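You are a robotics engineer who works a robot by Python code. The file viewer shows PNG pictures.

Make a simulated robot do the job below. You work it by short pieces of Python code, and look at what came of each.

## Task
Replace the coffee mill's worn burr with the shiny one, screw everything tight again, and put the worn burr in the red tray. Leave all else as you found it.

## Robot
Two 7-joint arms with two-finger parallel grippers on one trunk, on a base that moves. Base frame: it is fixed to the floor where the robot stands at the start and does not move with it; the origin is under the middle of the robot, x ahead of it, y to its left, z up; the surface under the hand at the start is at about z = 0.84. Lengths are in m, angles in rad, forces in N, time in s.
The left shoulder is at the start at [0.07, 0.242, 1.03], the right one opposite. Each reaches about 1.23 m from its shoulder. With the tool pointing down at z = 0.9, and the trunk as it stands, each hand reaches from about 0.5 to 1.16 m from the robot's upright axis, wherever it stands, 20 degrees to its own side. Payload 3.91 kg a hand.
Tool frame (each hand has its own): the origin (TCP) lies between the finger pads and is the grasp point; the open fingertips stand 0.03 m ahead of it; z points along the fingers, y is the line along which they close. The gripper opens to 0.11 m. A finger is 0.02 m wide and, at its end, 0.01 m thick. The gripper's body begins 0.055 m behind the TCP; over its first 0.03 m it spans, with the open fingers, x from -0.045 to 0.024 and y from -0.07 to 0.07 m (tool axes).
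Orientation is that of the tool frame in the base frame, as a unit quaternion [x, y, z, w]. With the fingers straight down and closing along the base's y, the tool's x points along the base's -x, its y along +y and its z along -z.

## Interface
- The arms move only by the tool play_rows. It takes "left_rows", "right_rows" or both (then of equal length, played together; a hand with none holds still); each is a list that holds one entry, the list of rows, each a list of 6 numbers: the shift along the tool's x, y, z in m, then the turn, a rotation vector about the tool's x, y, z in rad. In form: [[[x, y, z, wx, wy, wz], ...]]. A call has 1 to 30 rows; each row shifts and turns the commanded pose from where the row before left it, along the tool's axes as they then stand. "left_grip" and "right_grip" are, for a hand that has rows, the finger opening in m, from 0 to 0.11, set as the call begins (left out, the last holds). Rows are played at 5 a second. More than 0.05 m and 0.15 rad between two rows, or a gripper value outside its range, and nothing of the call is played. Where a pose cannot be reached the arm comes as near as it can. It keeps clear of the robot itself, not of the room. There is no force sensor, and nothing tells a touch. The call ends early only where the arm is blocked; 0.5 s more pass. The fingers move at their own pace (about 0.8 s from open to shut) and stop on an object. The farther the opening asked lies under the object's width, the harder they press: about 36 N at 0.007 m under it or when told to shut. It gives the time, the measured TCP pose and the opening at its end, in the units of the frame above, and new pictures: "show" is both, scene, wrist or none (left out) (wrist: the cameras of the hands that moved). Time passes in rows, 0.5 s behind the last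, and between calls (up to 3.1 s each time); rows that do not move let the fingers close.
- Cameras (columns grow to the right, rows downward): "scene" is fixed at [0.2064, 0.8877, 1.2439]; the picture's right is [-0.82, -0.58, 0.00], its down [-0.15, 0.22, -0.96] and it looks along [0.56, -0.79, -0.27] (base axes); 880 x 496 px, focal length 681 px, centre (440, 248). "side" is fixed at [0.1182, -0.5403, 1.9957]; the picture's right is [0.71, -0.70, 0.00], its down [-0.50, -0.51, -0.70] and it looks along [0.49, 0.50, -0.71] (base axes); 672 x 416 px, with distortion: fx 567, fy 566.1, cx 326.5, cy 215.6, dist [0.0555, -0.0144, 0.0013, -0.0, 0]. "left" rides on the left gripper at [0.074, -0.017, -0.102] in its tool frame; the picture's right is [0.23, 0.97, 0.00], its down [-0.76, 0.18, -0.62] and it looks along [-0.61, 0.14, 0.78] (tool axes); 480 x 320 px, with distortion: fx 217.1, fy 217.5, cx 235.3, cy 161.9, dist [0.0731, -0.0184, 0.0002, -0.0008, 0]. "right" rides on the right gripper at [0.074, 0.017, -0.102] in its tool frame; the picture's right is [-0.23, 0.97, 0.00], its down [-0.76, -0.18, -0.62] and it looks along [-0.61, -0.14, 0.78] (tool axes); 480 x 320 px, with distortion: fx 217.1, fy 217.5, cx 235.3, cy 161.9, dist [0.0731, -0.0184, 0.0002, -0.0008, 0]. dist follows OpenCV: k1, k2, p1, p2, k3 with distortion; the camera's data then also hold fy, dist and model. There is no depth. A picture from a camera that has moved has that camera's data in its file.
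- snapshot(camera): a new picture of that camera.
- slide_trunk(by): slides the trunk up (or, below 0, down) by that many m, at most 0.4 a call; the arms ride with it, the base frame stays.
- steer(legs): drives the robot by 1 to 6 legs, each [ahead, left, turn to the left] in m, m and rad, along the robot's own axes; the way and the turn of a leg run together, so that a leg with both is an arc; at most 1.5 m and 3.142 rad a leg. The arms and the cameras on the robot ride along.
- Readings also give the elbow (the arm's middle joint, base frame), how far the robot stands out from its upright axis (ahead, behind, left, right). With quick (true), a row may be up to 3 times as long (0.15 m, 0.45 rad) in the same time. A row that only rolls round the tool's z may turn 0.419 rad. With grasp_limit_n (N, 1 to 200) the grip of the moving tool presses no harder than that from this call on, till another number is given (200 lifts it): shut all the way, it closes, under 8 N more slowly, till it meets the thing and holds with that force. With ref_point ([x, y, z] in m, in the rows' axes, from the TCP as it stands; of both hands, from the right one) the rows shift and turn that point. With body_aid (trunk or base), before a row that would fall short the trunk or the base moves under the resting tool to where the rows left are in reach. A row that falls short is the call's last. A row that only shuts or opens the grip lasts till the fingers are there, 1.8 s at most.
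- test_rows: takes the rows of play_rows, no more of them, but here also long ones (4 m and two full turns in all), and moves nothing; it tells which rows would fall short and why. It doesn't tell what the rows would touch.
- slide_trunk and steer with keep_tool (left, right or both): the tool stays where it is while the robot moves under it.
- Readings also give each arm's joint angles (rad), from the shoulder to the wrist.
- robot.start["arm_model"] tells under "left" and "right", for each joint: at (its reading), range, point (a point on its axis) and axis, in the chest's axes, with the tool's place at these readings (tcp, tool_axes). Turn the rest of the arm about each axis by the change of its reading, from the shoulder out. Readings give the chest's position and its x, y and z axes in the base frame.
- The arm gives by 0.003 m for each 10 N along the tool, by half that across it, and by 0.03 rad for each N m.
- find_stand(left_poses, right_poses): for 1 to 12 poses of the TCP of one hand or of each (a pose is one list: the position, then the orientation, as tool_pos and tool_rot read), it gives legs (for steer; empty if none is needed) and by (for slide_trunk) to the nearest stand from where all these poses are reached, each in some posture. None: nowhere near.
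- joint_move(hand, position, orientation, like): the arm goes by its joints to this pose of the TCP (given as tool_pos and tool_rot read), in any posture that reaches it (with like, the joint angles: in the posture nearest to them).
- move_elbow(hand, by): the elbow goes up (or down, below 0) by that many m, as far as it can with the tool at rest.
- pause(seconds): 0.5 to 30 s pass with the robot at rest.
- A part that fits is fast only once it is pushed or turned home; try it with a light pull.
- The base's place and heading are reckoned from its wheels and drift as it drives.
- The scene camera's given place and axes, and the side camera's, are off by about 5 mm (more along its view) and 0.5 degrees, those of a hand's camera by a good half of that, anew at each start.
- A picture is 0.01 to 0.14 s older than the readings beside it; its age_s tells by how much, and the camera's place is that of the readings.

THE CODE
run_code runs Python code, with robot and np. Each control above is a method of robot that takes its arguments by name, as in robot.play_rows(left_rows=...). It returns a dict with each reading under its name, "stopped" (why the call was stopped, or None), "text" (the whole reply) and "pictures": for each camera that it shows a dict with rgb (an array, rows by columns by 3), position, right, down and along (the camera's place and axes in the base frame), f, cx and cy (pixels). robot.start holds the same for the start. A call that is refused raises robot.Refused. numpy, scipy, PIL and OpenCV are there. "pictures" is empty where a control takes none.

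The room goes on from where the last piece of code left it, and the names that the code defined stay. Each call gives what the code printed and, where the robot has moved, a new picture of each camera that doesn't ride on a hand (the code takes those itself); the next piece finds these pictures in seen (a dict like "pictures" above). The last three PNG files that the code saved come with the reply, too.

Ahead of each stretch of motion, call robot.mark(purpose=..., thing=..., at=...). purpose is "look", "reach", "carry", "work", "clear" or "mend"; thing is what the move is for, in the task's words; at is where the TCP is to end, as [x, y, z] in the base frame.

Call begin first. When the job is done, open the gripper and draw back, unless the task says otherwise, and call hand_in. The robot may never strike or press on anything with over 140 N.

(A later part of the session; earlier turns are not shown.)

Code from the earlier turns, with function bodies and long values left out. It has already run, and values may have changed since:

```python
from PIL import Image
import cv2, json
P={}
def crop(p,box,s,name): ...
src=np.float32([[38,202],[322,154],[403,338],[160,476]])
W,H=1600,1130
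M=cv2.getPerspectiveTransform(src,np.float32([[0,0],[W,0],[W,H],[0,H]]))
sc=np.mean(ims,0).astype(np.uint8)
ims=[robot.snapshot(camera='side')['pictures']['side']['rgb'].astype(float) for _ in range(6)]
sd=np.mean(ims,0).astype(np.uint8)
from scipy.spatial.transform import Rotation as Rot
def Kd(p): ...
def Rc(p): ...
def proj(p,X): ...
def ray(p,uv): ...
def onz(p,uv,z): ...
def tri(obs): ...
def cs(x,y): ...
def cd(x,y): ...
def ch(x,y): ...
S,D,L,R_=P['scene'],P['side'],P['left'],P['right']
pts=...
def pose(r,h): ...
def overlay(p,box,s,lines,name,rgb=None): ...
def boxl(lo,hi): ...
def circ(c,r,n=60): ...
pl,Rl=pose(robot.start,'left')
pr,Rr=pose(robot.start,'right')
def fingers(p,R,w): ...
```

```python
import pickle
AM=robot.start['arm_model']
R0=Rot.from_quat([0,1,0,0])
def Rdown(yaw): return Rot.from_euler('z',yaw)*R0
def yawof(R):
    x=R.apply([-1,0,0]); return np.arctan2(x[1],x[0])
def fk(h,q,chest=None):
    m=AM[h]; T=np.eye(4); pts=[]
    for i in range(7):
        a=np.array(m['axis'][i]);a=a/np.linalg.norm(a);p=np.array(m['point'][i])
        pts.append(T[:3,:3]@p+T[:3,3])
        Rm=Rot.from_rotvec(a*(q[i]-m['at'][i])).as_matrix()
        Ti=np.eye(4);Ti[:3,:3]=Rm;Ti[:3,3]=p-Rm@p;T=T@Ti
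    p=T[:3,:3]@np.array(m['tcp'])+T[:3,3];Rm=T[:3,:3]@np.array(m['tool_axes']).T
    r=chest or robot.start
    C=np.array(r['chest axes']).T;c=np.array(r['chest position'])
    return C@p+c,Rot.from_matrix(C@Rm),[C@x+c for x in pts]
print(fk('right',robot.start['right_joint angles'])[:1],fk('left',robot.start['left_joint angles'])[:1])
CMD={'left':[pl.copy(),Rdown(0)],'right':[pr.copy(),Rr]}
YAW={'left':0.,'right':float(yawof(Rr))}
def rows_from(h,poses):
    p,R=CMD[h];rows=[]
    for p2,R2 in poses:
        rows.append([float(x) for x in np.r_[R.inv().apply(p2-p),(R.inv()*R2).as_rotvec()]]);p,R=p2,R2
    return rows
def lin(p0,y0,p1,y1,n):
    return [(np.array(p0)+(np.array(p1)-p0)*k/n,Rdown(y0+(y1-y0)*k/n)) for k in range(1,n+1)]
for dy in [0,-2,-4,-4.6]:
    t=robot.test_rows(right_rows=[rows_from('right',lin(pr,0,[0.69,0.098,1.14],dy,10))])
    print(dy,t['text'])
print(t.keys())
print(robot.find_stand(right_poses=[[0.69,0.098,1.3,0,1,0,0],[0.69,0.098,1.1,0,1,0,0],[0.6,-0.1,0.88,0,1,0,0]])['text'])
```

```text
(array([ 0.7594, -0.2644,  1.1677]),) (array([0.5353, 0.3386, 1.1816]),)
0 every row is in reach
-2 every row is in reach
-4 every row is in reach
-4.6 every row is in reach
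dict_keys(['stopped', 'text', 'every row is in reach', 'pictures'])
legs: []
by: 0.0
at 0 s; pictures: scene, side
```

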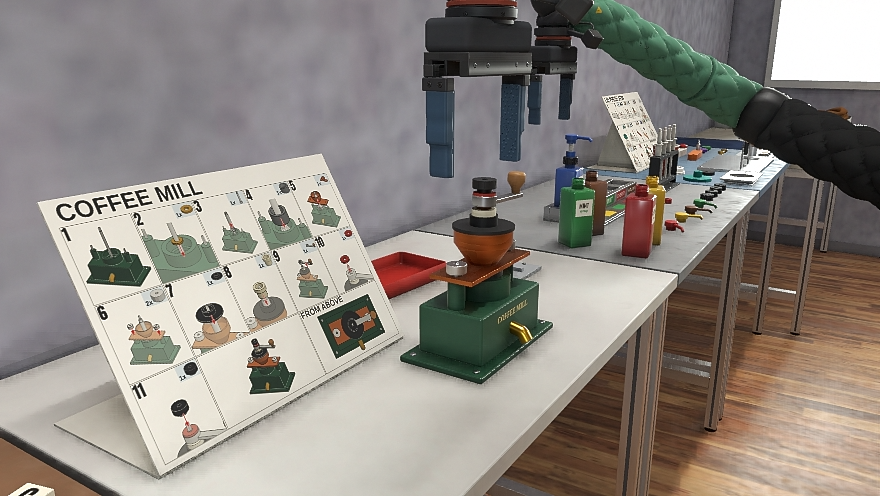

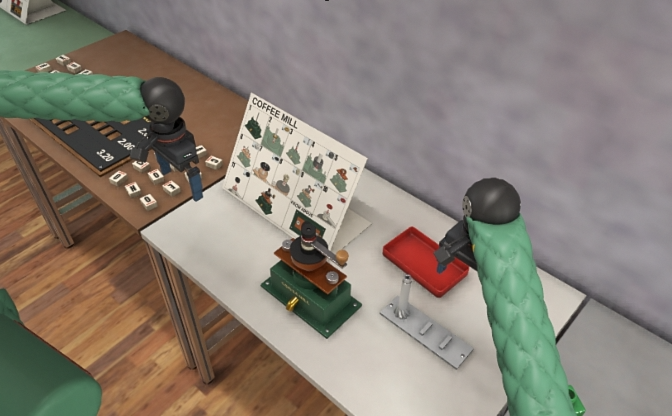

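```python
def ik(h,p,R,q0,dz=0,chest=None):
    q0=np.array(q0,float)
    q=q0.copy()
    for it in range(60):
        def f(q):
            a,b,_=fk(h,q,chest); return np.r_[a+[0,0,dz]-p,(b*R.inv()).as_rotvec()*0.3]
        e=f(q)
        if np.linalg.norm(e)<1e-5:break
        J=np.array([(f(q+1e-5*np.eye(7)[i])-e)/1e-5 for i in range(7)]).T
        d=-np.linalg.pinv(J)@e; q+=d*min(1,0.1/np.abs(d).max())
    return q
for h,q0 in [('right',robot.start['right_joint angles']),('left',robot.start['left_joint angles'])]:
  for dz in [0,0.15,0.25,0.35]:
    print(h,dz)
    for p in [[0.69,0.098,1.1],[0.69,0.098,1.25],[0.6,-0.15 if h=='right' else .35,0.88],[0.97,-0.03,0.92]]:
        q=ik(h,np.array(p),Rdown(0),q0,dz); print('  ',p,q.round(2),(fk(h,q)[2][3]+[0,0,dz]).round(2))
```

```text
right 0
   [0.69, 0.098, 1.1] [ 1.78  0.3  -1.34  1.67 -1.33  1.84 -1.72] [ 0.58 -0.37  1.15]
   [0.69, 0.098, 1.25] [ 1.94  0.25 -1.27  1.48 -1.22  1.97 -1.78] [ 0.56 -0.34  1.23]
   [0.6, -0.15, 0.88] [ 1.51  0.85 -1.41  2.2  -1.54  1.69 -1.79] [ 0.45 -0.63  1.01]
   [0.97, -0.03, 0.92] [ 1.59  0.29 -1.44  1.09 -1.62  1.7  -2.34] [ 0.6  -0.36  1.05]
right 0.15
   [0.69, 0.098, 1.1] [ 1.62  0.34 -1.42  1.77 -1.49  1.72 -1.7 ] [ 0.59 -0.39  1.21]
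   [0.69, 0.098, 1.25] [ 1.78  0.3  -1.34  1.67 -1.33  1.84 -1.72] [ 0.58 -0.37  1.3 ]
   [0.6, -0.15, 0.88] [ 1.33  0.85 -1.53  2.18 -1.78  1.55 -1.82] [ 0.44 -0.63  1.09]
   [0.97, -0.03, 0.92] [ 1.45  0.29 -1.49  1.09 -1.7   1.56 -2.34] [ 0.6  -0.36  1.12]
right 0.25
   [0.69, 0.098, 1.1] [ 1.52  0.35 -1.49  1.79 -1.61  1.64 -1.7 ] [ 0.59 -0.39  1.25]
   [0.69, 0.098, 1.25] [ 1.68  0.33 -1.39  1.75 -1.43  1.76 -1.7 ] [ 0.59 -0.38  1.34]
   [0.6, -0.15, 0.88] [ 1.22  0.83 -1.6   2.11 -1.93  1.45 -1.84] [ 0.44 -0.62  1.14]
   [0.97, -0.03, 0.92] [ 1.36  0.27 -1.52  1.04 -1.75  1.46 -2.37] [ 0.59 -0.35  1.17]
right 0.35
   [0.69, 0.098, 1.1] [ 1.41  0.35 -1.55  1.78 -1.73  1.57 -1.71] [ 0.59 -0.39  1.3 ]
   [0.69, 0.098, 1.25] [ 1.57  0.34 -1.46  1.79 -1.55  1.68 -1.69] [ 0.59 -0.39  1.38]
   [0.6, -0.15, 0.88] [ 1.11  0.8  -1.65  2.01 -2.05  1.35 -1.86] [ 0.43 -0.6   1.2 ]
   [0.97, -0.03, 0.92] [ 1.27  0.22 -1.54  0.93 -1.79  1.36 -2.42] [ 0.58 -0.33  1.22]
left 0
   [0.69, 0.098, 1.1] [-0.54  2.74  0.71  1.85  2.45 -1.19  0.83] [0.35 0.43 1.45]
   [0.69, 0.098, 1.25] [-0.43  2.76  0.76  1.66  2.57 -1.42  0.74] [0.31 0.42 1.48]
   [0.6, 0.35, 0.88] [-0.53  2.29  0.34  2.19  1.95 -1.    0.82] [0.28 0.64 1.33]
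   [0.97, -0.03, 0.92] [-1.11  3.11  0.75  1.02  2.43 -1.24  0.64] [0.57 0.24 1.24]
left 0.15
   [0.69, 0.098, 1.1] [-0.69  2.76  0.65  1.95  2.3  -0.96  0.94] [0.42 0.42 1.56]
   [0.69, 0.098, 1.25] [-0.54  2.74  0.71  1.85  2.45 -1.19  0.83] [0.35 0.43 1.6 ]
   [0.6, 0.35, 0.88] [-0.8   2.35  0.3   2.17  1.72 -0.77  0.97] [0.37 0.62 1.42]
   [0.97, -0.03, 0.92] [-1.27  3.12  0.72  1.03  2.35 -1.1   0.67] [0.6  0.23 1.31]
left 0.25
   [0.69, 0.098, 1.1] [-0.81  2.8   0.6   1.97  2.18 -0.82  1.02] [0.46 0.4  1.61]
   [0.69, 0.098, 1.25] [-0.63  2.75  0.67  1.93  2.35 -1.03  0.9 ] [0.39 0.43 1.67]
   [0.6, 0.35, 0.88] [-1.    2.4   0.31  2.11  1.55 -0.65  1.1 ] [0.43 0.6  1.47]
   [0.97, -0.03, 0.92] [-1.39  3.13  0.71  0.97  2.3  -1.03  0.67] [0.61 0.22 1.35]
left 0.35
   [0.69, 0.098, 1.1] [-0.94  2.85  0.55  1.96  2.05 -0.7   1.11] [0.51 0.38 1.66]
   [0.69, 0.098, 1.25] [-0.74  2.78  0.63  1.97  2.24 -0.89  0.97] [0.44 0.41 1.74]
   [0.6, 0.35, 0.88] [-1.21  2.44  0.33  2.01  1.39 -0.56  1.22] [0.48 0.58 1.5 ]
   [0.97, -0.03, 0.92] [-1.54  3.17  0.7   0.85  2.25 -0.98  0.65] [0.61 0.21 1.37]
at 0 s; pictures: none, as the robot has not moved
```

```python
LOG=[];PICS=[]
LAST={}
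def report(r,h):
    p,R=pose(r,h); pc,Rcmd=CMD[h]
    e=(R*Rcmd.inv()).as_rotvec()
    print(f"t={r['clock']} {h} pos {p} err_mm {np.round((p-pc)*1e3,1)} yawcmd {YAW[h]:.3f} roterr {np.round(e,3)} w {r[h+'_width']} j7 {r[h+'_joint angles'][6]} stop {r['stopped']}")
def keep(r,h,tag=''):
    if h in r['pictures']:
        q=dict(r['pictures'][h]);q['tp'],q['tR']=pose(r,h);q['w']=r[h+'_width'];q['h']=h;q['tag']=tag;q['cmd']=(CMD[h][0].copy(),YAW[h])
        if 'scene' in r['pictures']: q['scene']=r['pictures']['scene']
        PICS.append(q);print('pic',len(PICS)-1,tag);return q
def play(h,poses,yaw_end,grip=None,show='wrist',tag='',**kw):
    global LAST
    k=int(np.ceil(len(poses)/30)); n=int(np.ceil(len(poses)/k))
    for i in range(0,len(poses),n):
        part=poses[i:i+n]; last=i+n>=len(poses)
        a={h+'_rows':[rows_from(h,part)]}
        if grip is not None and i==0: a[h+'_grip']=float(grip)
        if last and show: a['show']=show
        r=robot.play_rows(**a,**kw)
        CMD[h]=[np.array(part[-1][0]),part[-1][1]]
        LAST=r;LOG.append((tag,h,{k:v for k,v in r.items() if k!='pictures'},CMD[h][0].copy(),CMD[h][1]))
        if r['stopped']:
            print('STOPPED',r['text']); report(r,h); raise RuntimeError('stopped')
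    YAW[h]=yaw_end; report(r,h); keep(r,h,tag); return r
def path(h,wps):
    # wps: (pos or None, yaw or None, metres per row)
    p=CMD[h][0].copy();y=YAW[h];out=[]
    for w in wps:
        p2=p if w[0] is None else np.array(w[0],float); y2=y if w[1] is None else w[1]
        v=w[2] if len(w)>2 else 0.035
        d=np.linalg.norm(p2-p)
        n=max(1,int(np.ceil(d/v-1e-6)),int(np.ceil(abs(y2-y)/(0.145 if d>1e-9 else 0.40)-1e-6)))
        out+=lin(p,y,p2,y2,n);p,y=p2,y2
    return out,y
def go(h,wps,**kw):
    ps,y=path(h,wps); return play(h,ps,y,**kw)
def grip(h,w,**kw):
    return play(h,[(CMD[h][0].copy(),CMD[h][1])],YAW[h],grip=w,**kw)
def show(q,name='a.png',s=3,box=(0,0,480,320)): crop(q,box,s,name)
robot.mark(purpose='reach',thing='black top nut of the mill',at=[0.69,0.098,1.105])
r=robot.slide_trunk(by=0.25,keep_tool='both');print(r['text'])
for h in ['left','right']:
    p,R=pose(r,h);CMD[h]=[p,R];YAW[h]=float(yawof(R))
```

```text
clock: 4.3
left_tool_pos: [0.5446, 0.3404, 1.1767]
left_tool_rot: [0.0, 1.0, 0.0, -0.001]
left_width: 0.1099
left_joint angles: [-0.344, 2.236, 0.314, 2.325, 1.984, -1.084, 0.874]
left_elbow: [0.2167, 0.66, 1.5857]
right_tool_pos: [0.767, -0.2641, 1.1618]
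right_tool_rot: [0.001, 1.0, -0.001, -0.002]
right_width: 0.1102
right_joint angles: [1.541, 0.892, -1.382, 1.834, -1.55, 1.733, -2.199]
right_elbow: [0.4378, -0.6376, 1.2754]
trunk travel left (down, up): [-0.725, 0.215]
robot x, y, heading: [0.0007, -0.0005, 0.002]
stands out: [0.829, 0.27, 0.761, 0.729]
chest position: [0.0107, 0.001, 1.2781]
chest axes: [[1.0, 0.0, -0.0082], [0.0, 1.0, -0.0003], [0.0082, 0.0003, 1.0]]
at 4 s; pictures: scene, side
```

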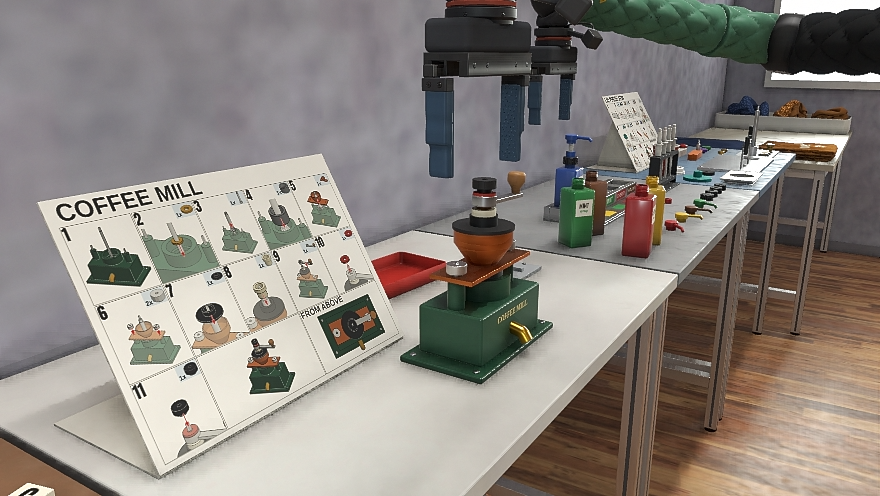

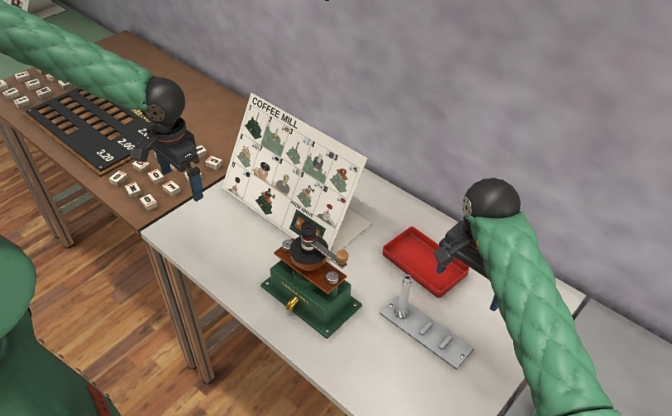

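```python
s=robot.snapshot(camera='right'); s.update({k:v for k,v in r.items() if k!='pictures'}); keep(s,'right','start')
go('right',[((0.745,-0.10,1.155),-1.0)],show='both',tag='A')
go('right',[((0.705,0.05,1.15),-2.9)],show='both',tag='B')
go('right',[((0.69,0.098,1.14),-4.4)],grip=0.06,show='both',tag='C')
for i,n in zip([1,2,3],'abc'): show(PICS[i],n+'.png')
```

```text
pic 0 start
t=6.7 right pos [ 0.7441 -0.0971  1.1584] err_mm [-0.9  2.9  3.4] yawcmd -1.000 roterr [ 0.001 -0.003  0.003] w 0.1102 j7 -0.946 stop None
pic 1 A
t=9.9 right pos [0.7044 0.0505 1.1525] err_mm [-0.6  0.5  2.5] yawcmd -2.900 roterr [-0.002 -0.004 -0.003] w 0.1102 j7 1.169 stop None
pic 2 B
t=12.5 right pos [0.6889 0.0995 1.1407] err_mm [-1.1  1.5  0.7] yawcmd -4.400 roterr [-0.001 -0.009 -0.001] w 0.06 j7 2.731 stop None
pic 3 C
at 13 s; pictures: scene, side, a.png, b.png, c.png
```

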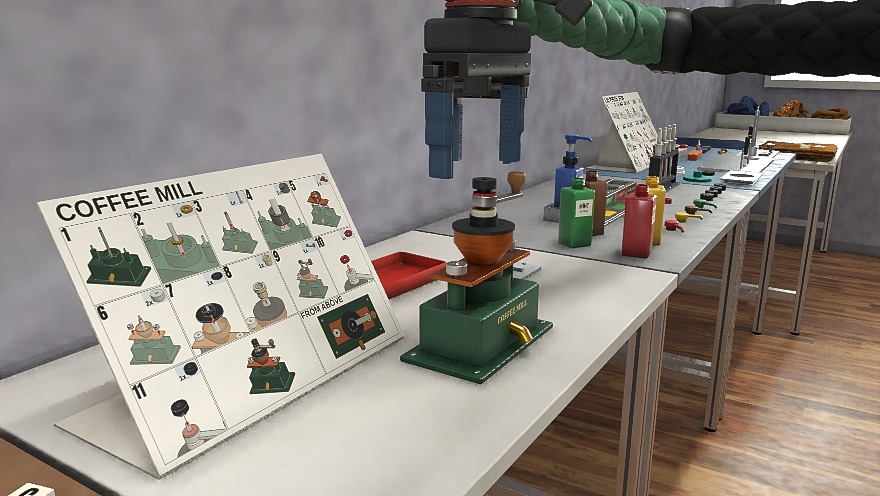

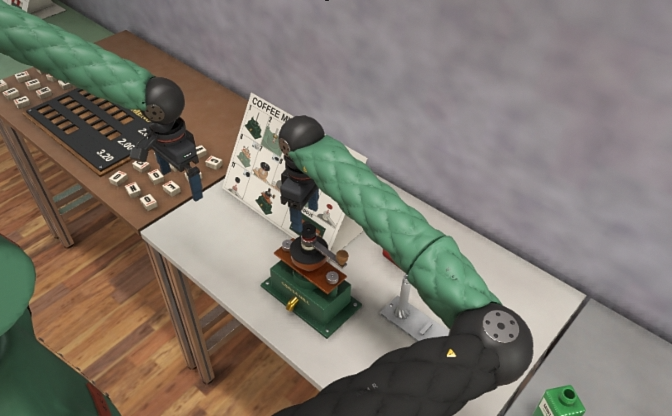

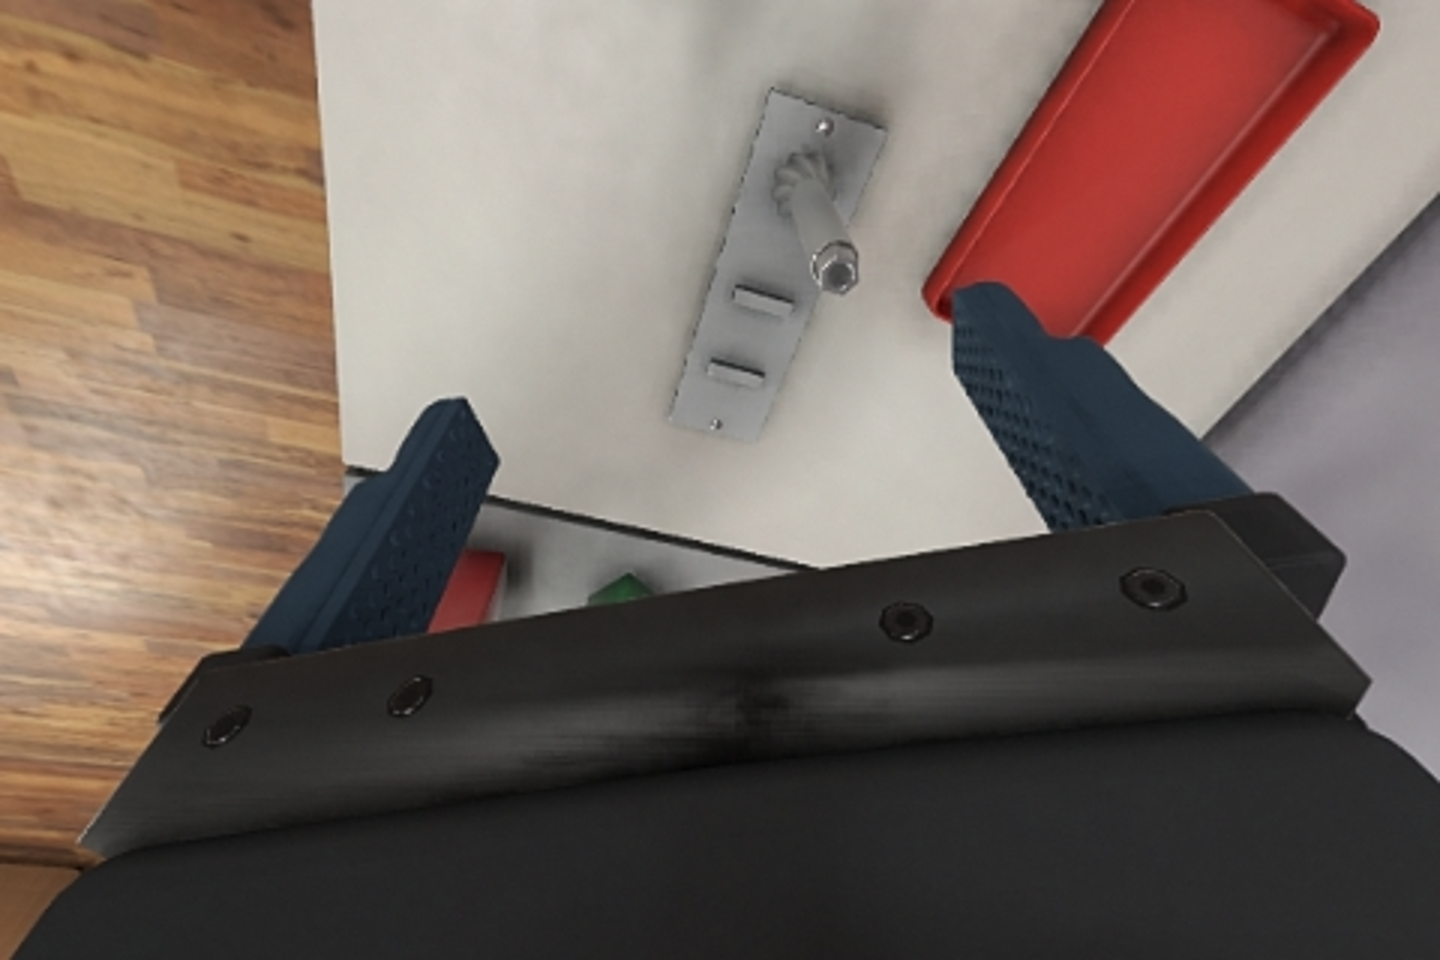

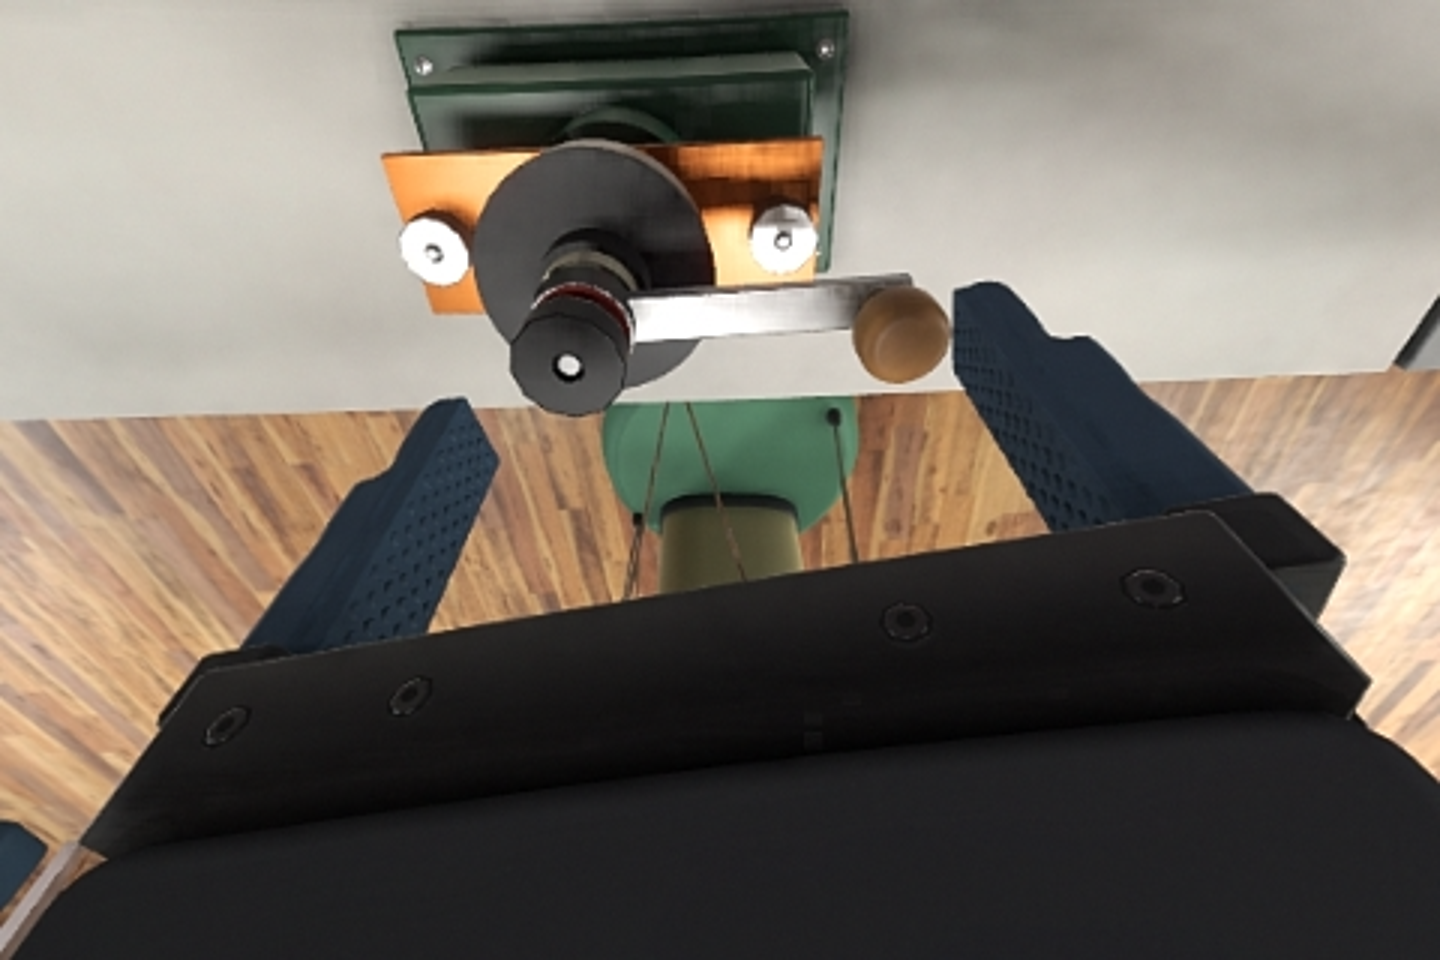

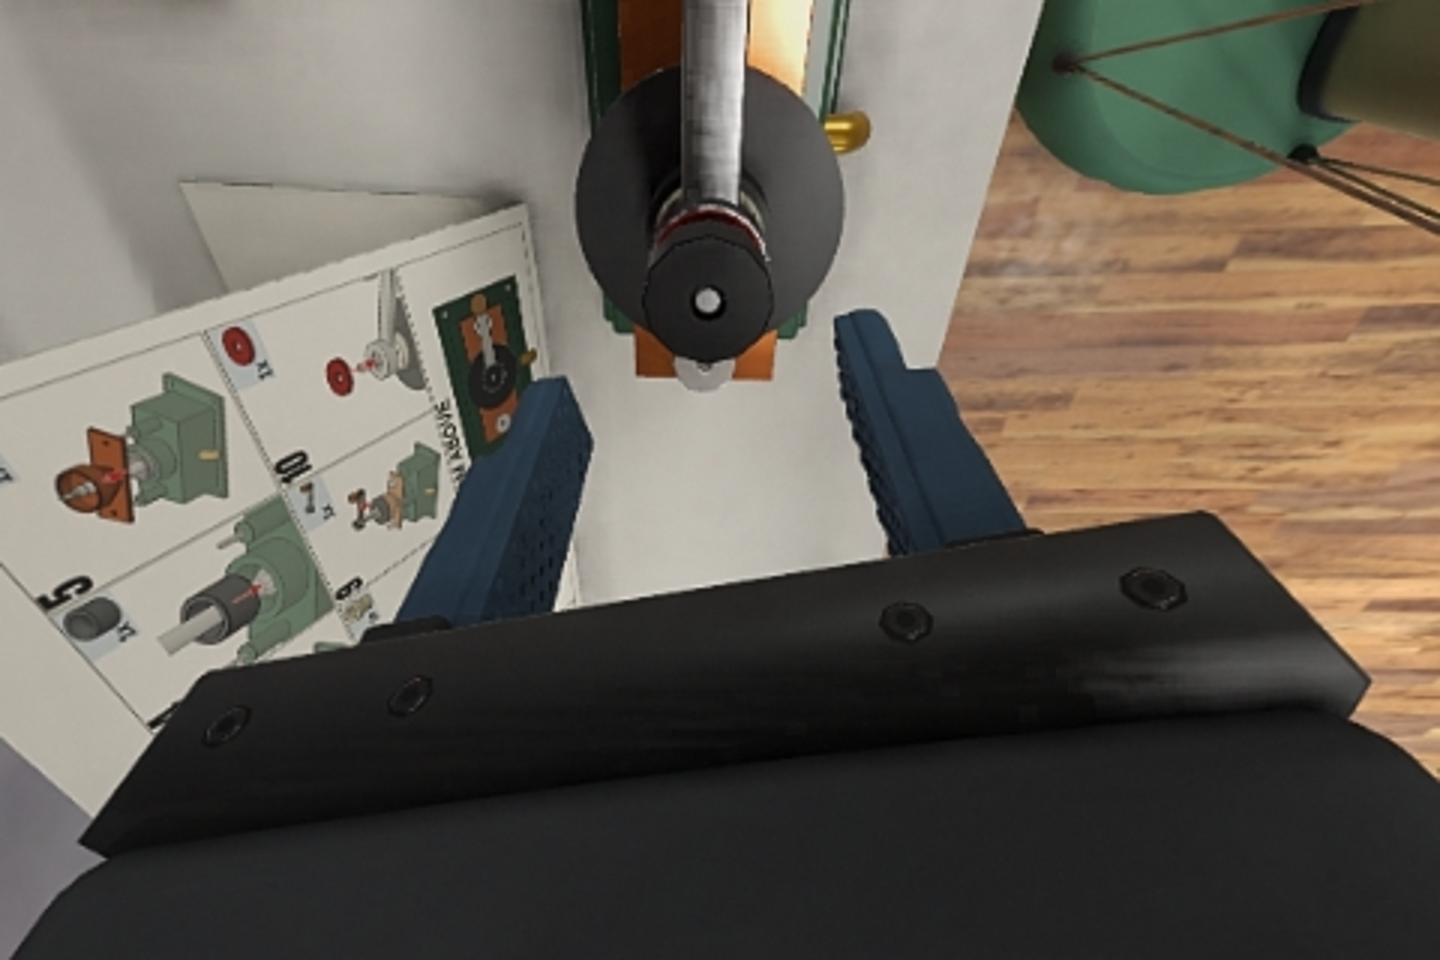

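```python
s=robot.snapshot(camera='right');print(s['text']);print(s.keys())
q=s['pictures']['right'];print({k:v for k,v in q.items() if k!='rgb'});print({k:v for k,v in PICS[3].items() if k not in('rgb','scene')})
crop(q,(170,0,310,140),8,'a.png');crop(PICS[3],(170,0,310,140),8,'b.png');crop(PICS[2],(120,0,330,150),7,'c.png')
```

```text
taken
dict_keys(['stopped', 'text', 'taken', 'pictures'])
{'position': array([0.693 , 0.0242, 1.243 ]), 'right': array([-0.9968, -0.0804, -0.0084]), 'down': array([-0.0681,  0.7793,  0.6229]), 'along': array([-0.0434,  0.6214, -0.7822]), 'f': 217.1, 'cx': 235.3, 'cy': 161.9, 'fy': 217.5, 'dist': array([ 0.0731, -0.0184,  0.0002, -0.0008,  0.    ]), 'model': 'radial', 'age_s': 0.043}
{'position': array([0.693 , 0.0242, 1.243 ]), 'right': array([-0.9968, -0.0804, -0.0084]), 'down': array([-0.0681,  0.7793,  0.6229]), 'along': array([-0.0434,  0.6214, -0.7822]), 'f': 217.1, 'cx': 235.3, 'cy': 161.9, 'fy': 217.5, 'dist': array([ 0.0731, -0.0184,  0.0002, -0.0008,  0.    ]), 'model': 'radial', 'age_s': 0.043, 'tp': array([0.6889, 0.0995, 1.1407]), 'tR': Rotation.from_matrix(array([[ 0.306 , -0.952 ,  0.0088],
                            [-0.952 , -0.306 , -0.0015],
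                            [ 0.0041, -0.0079, -1.    ]])), 'w': 0.06, 'h': 'right', 'tag': 'C', 'cmd': (array([0.69 , 0.098, 1.14 ]), -4.4)}
at 13 s; pictures: a.png, b.png, c.png
```

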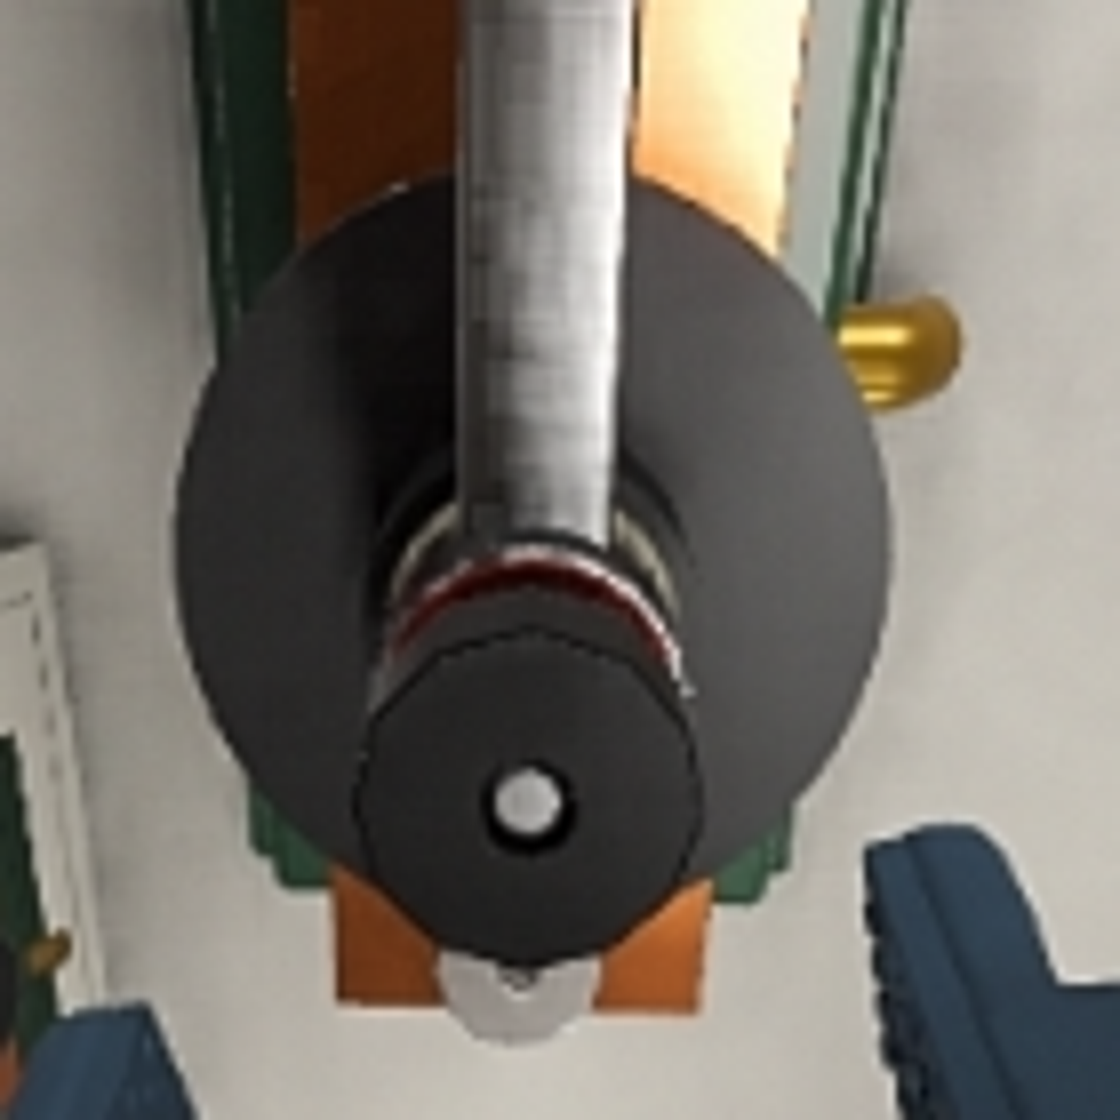

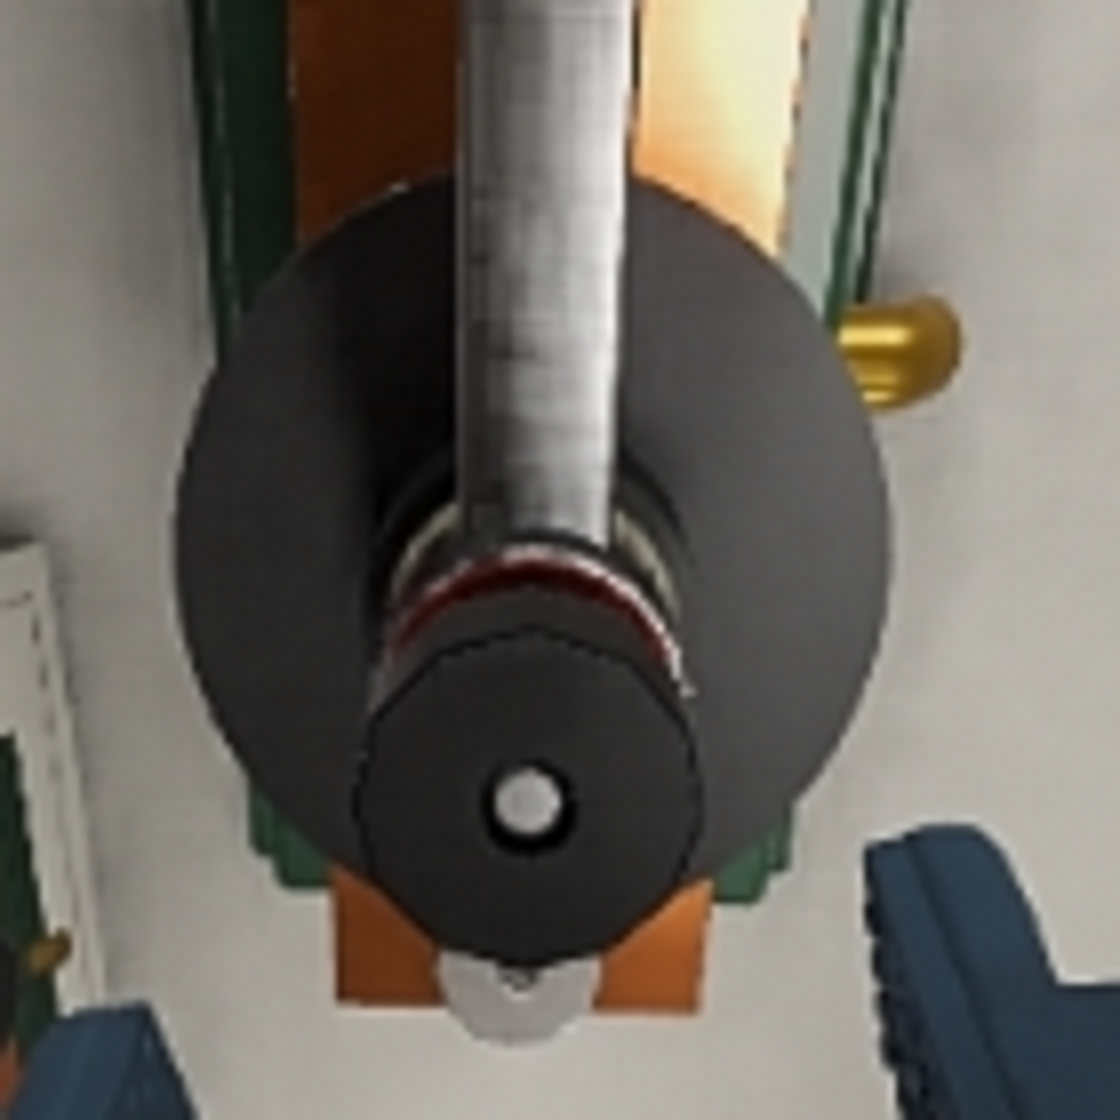

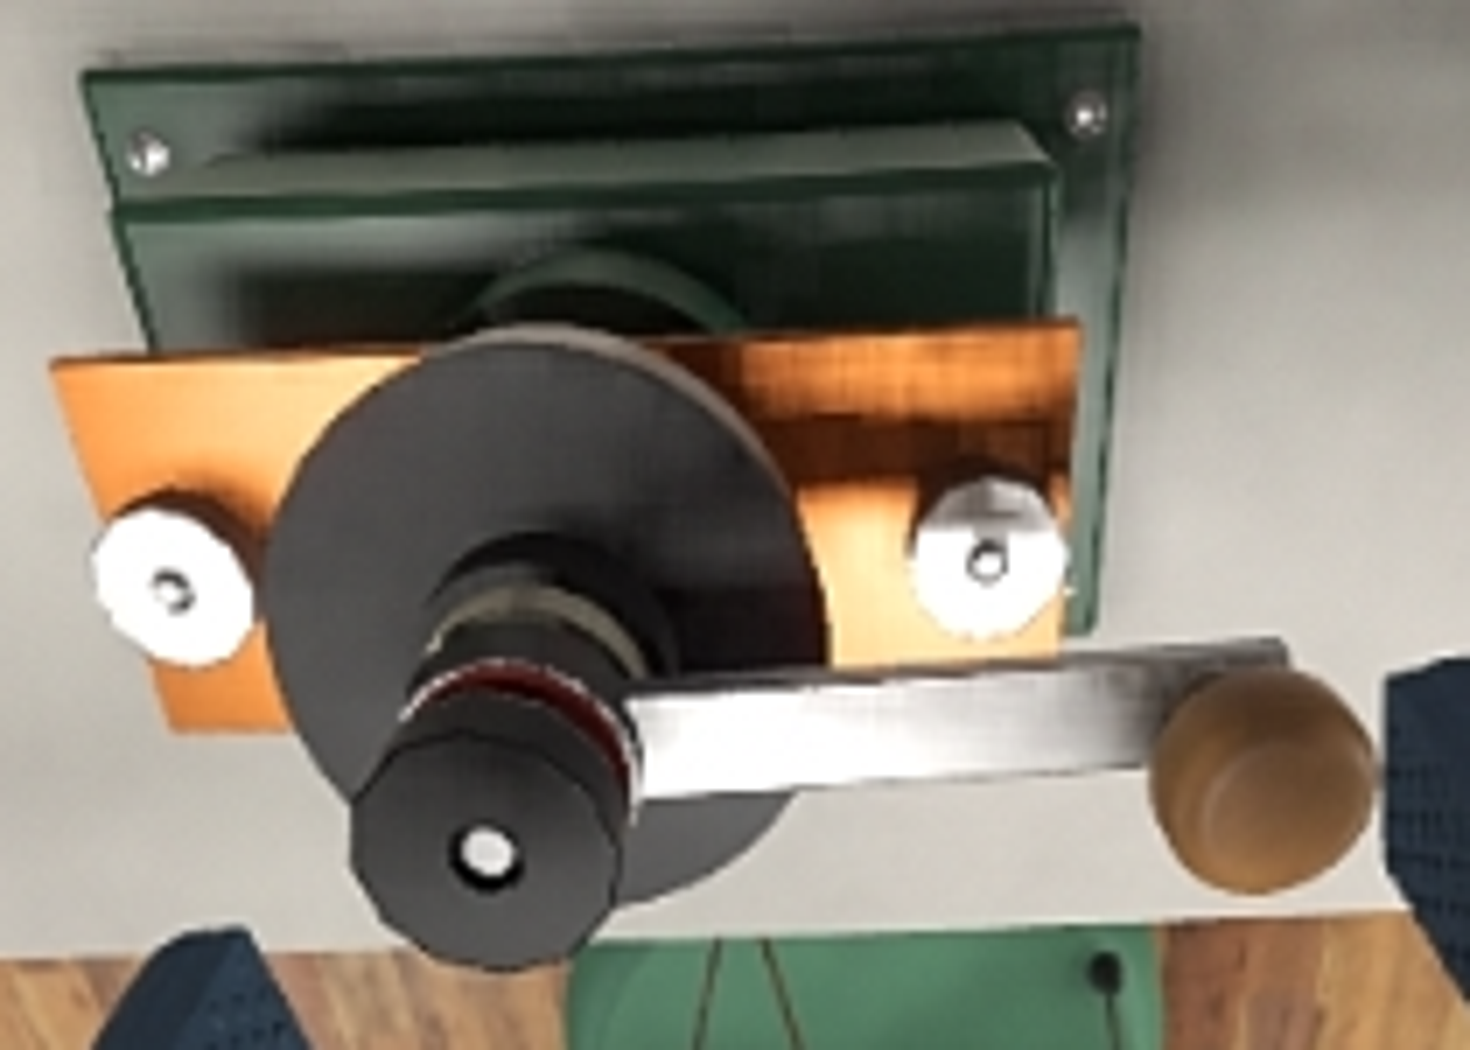

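```python
crop(PICS[0],(210,0,400,110),8,'a.png');crop(PICS[1],(200,20,320,160),8,'b.png');crop(PICS[3],(140,90,330,200),8,'c.png')
```

```text
at 13 s; pictures: a.png, b.png, c.png
```

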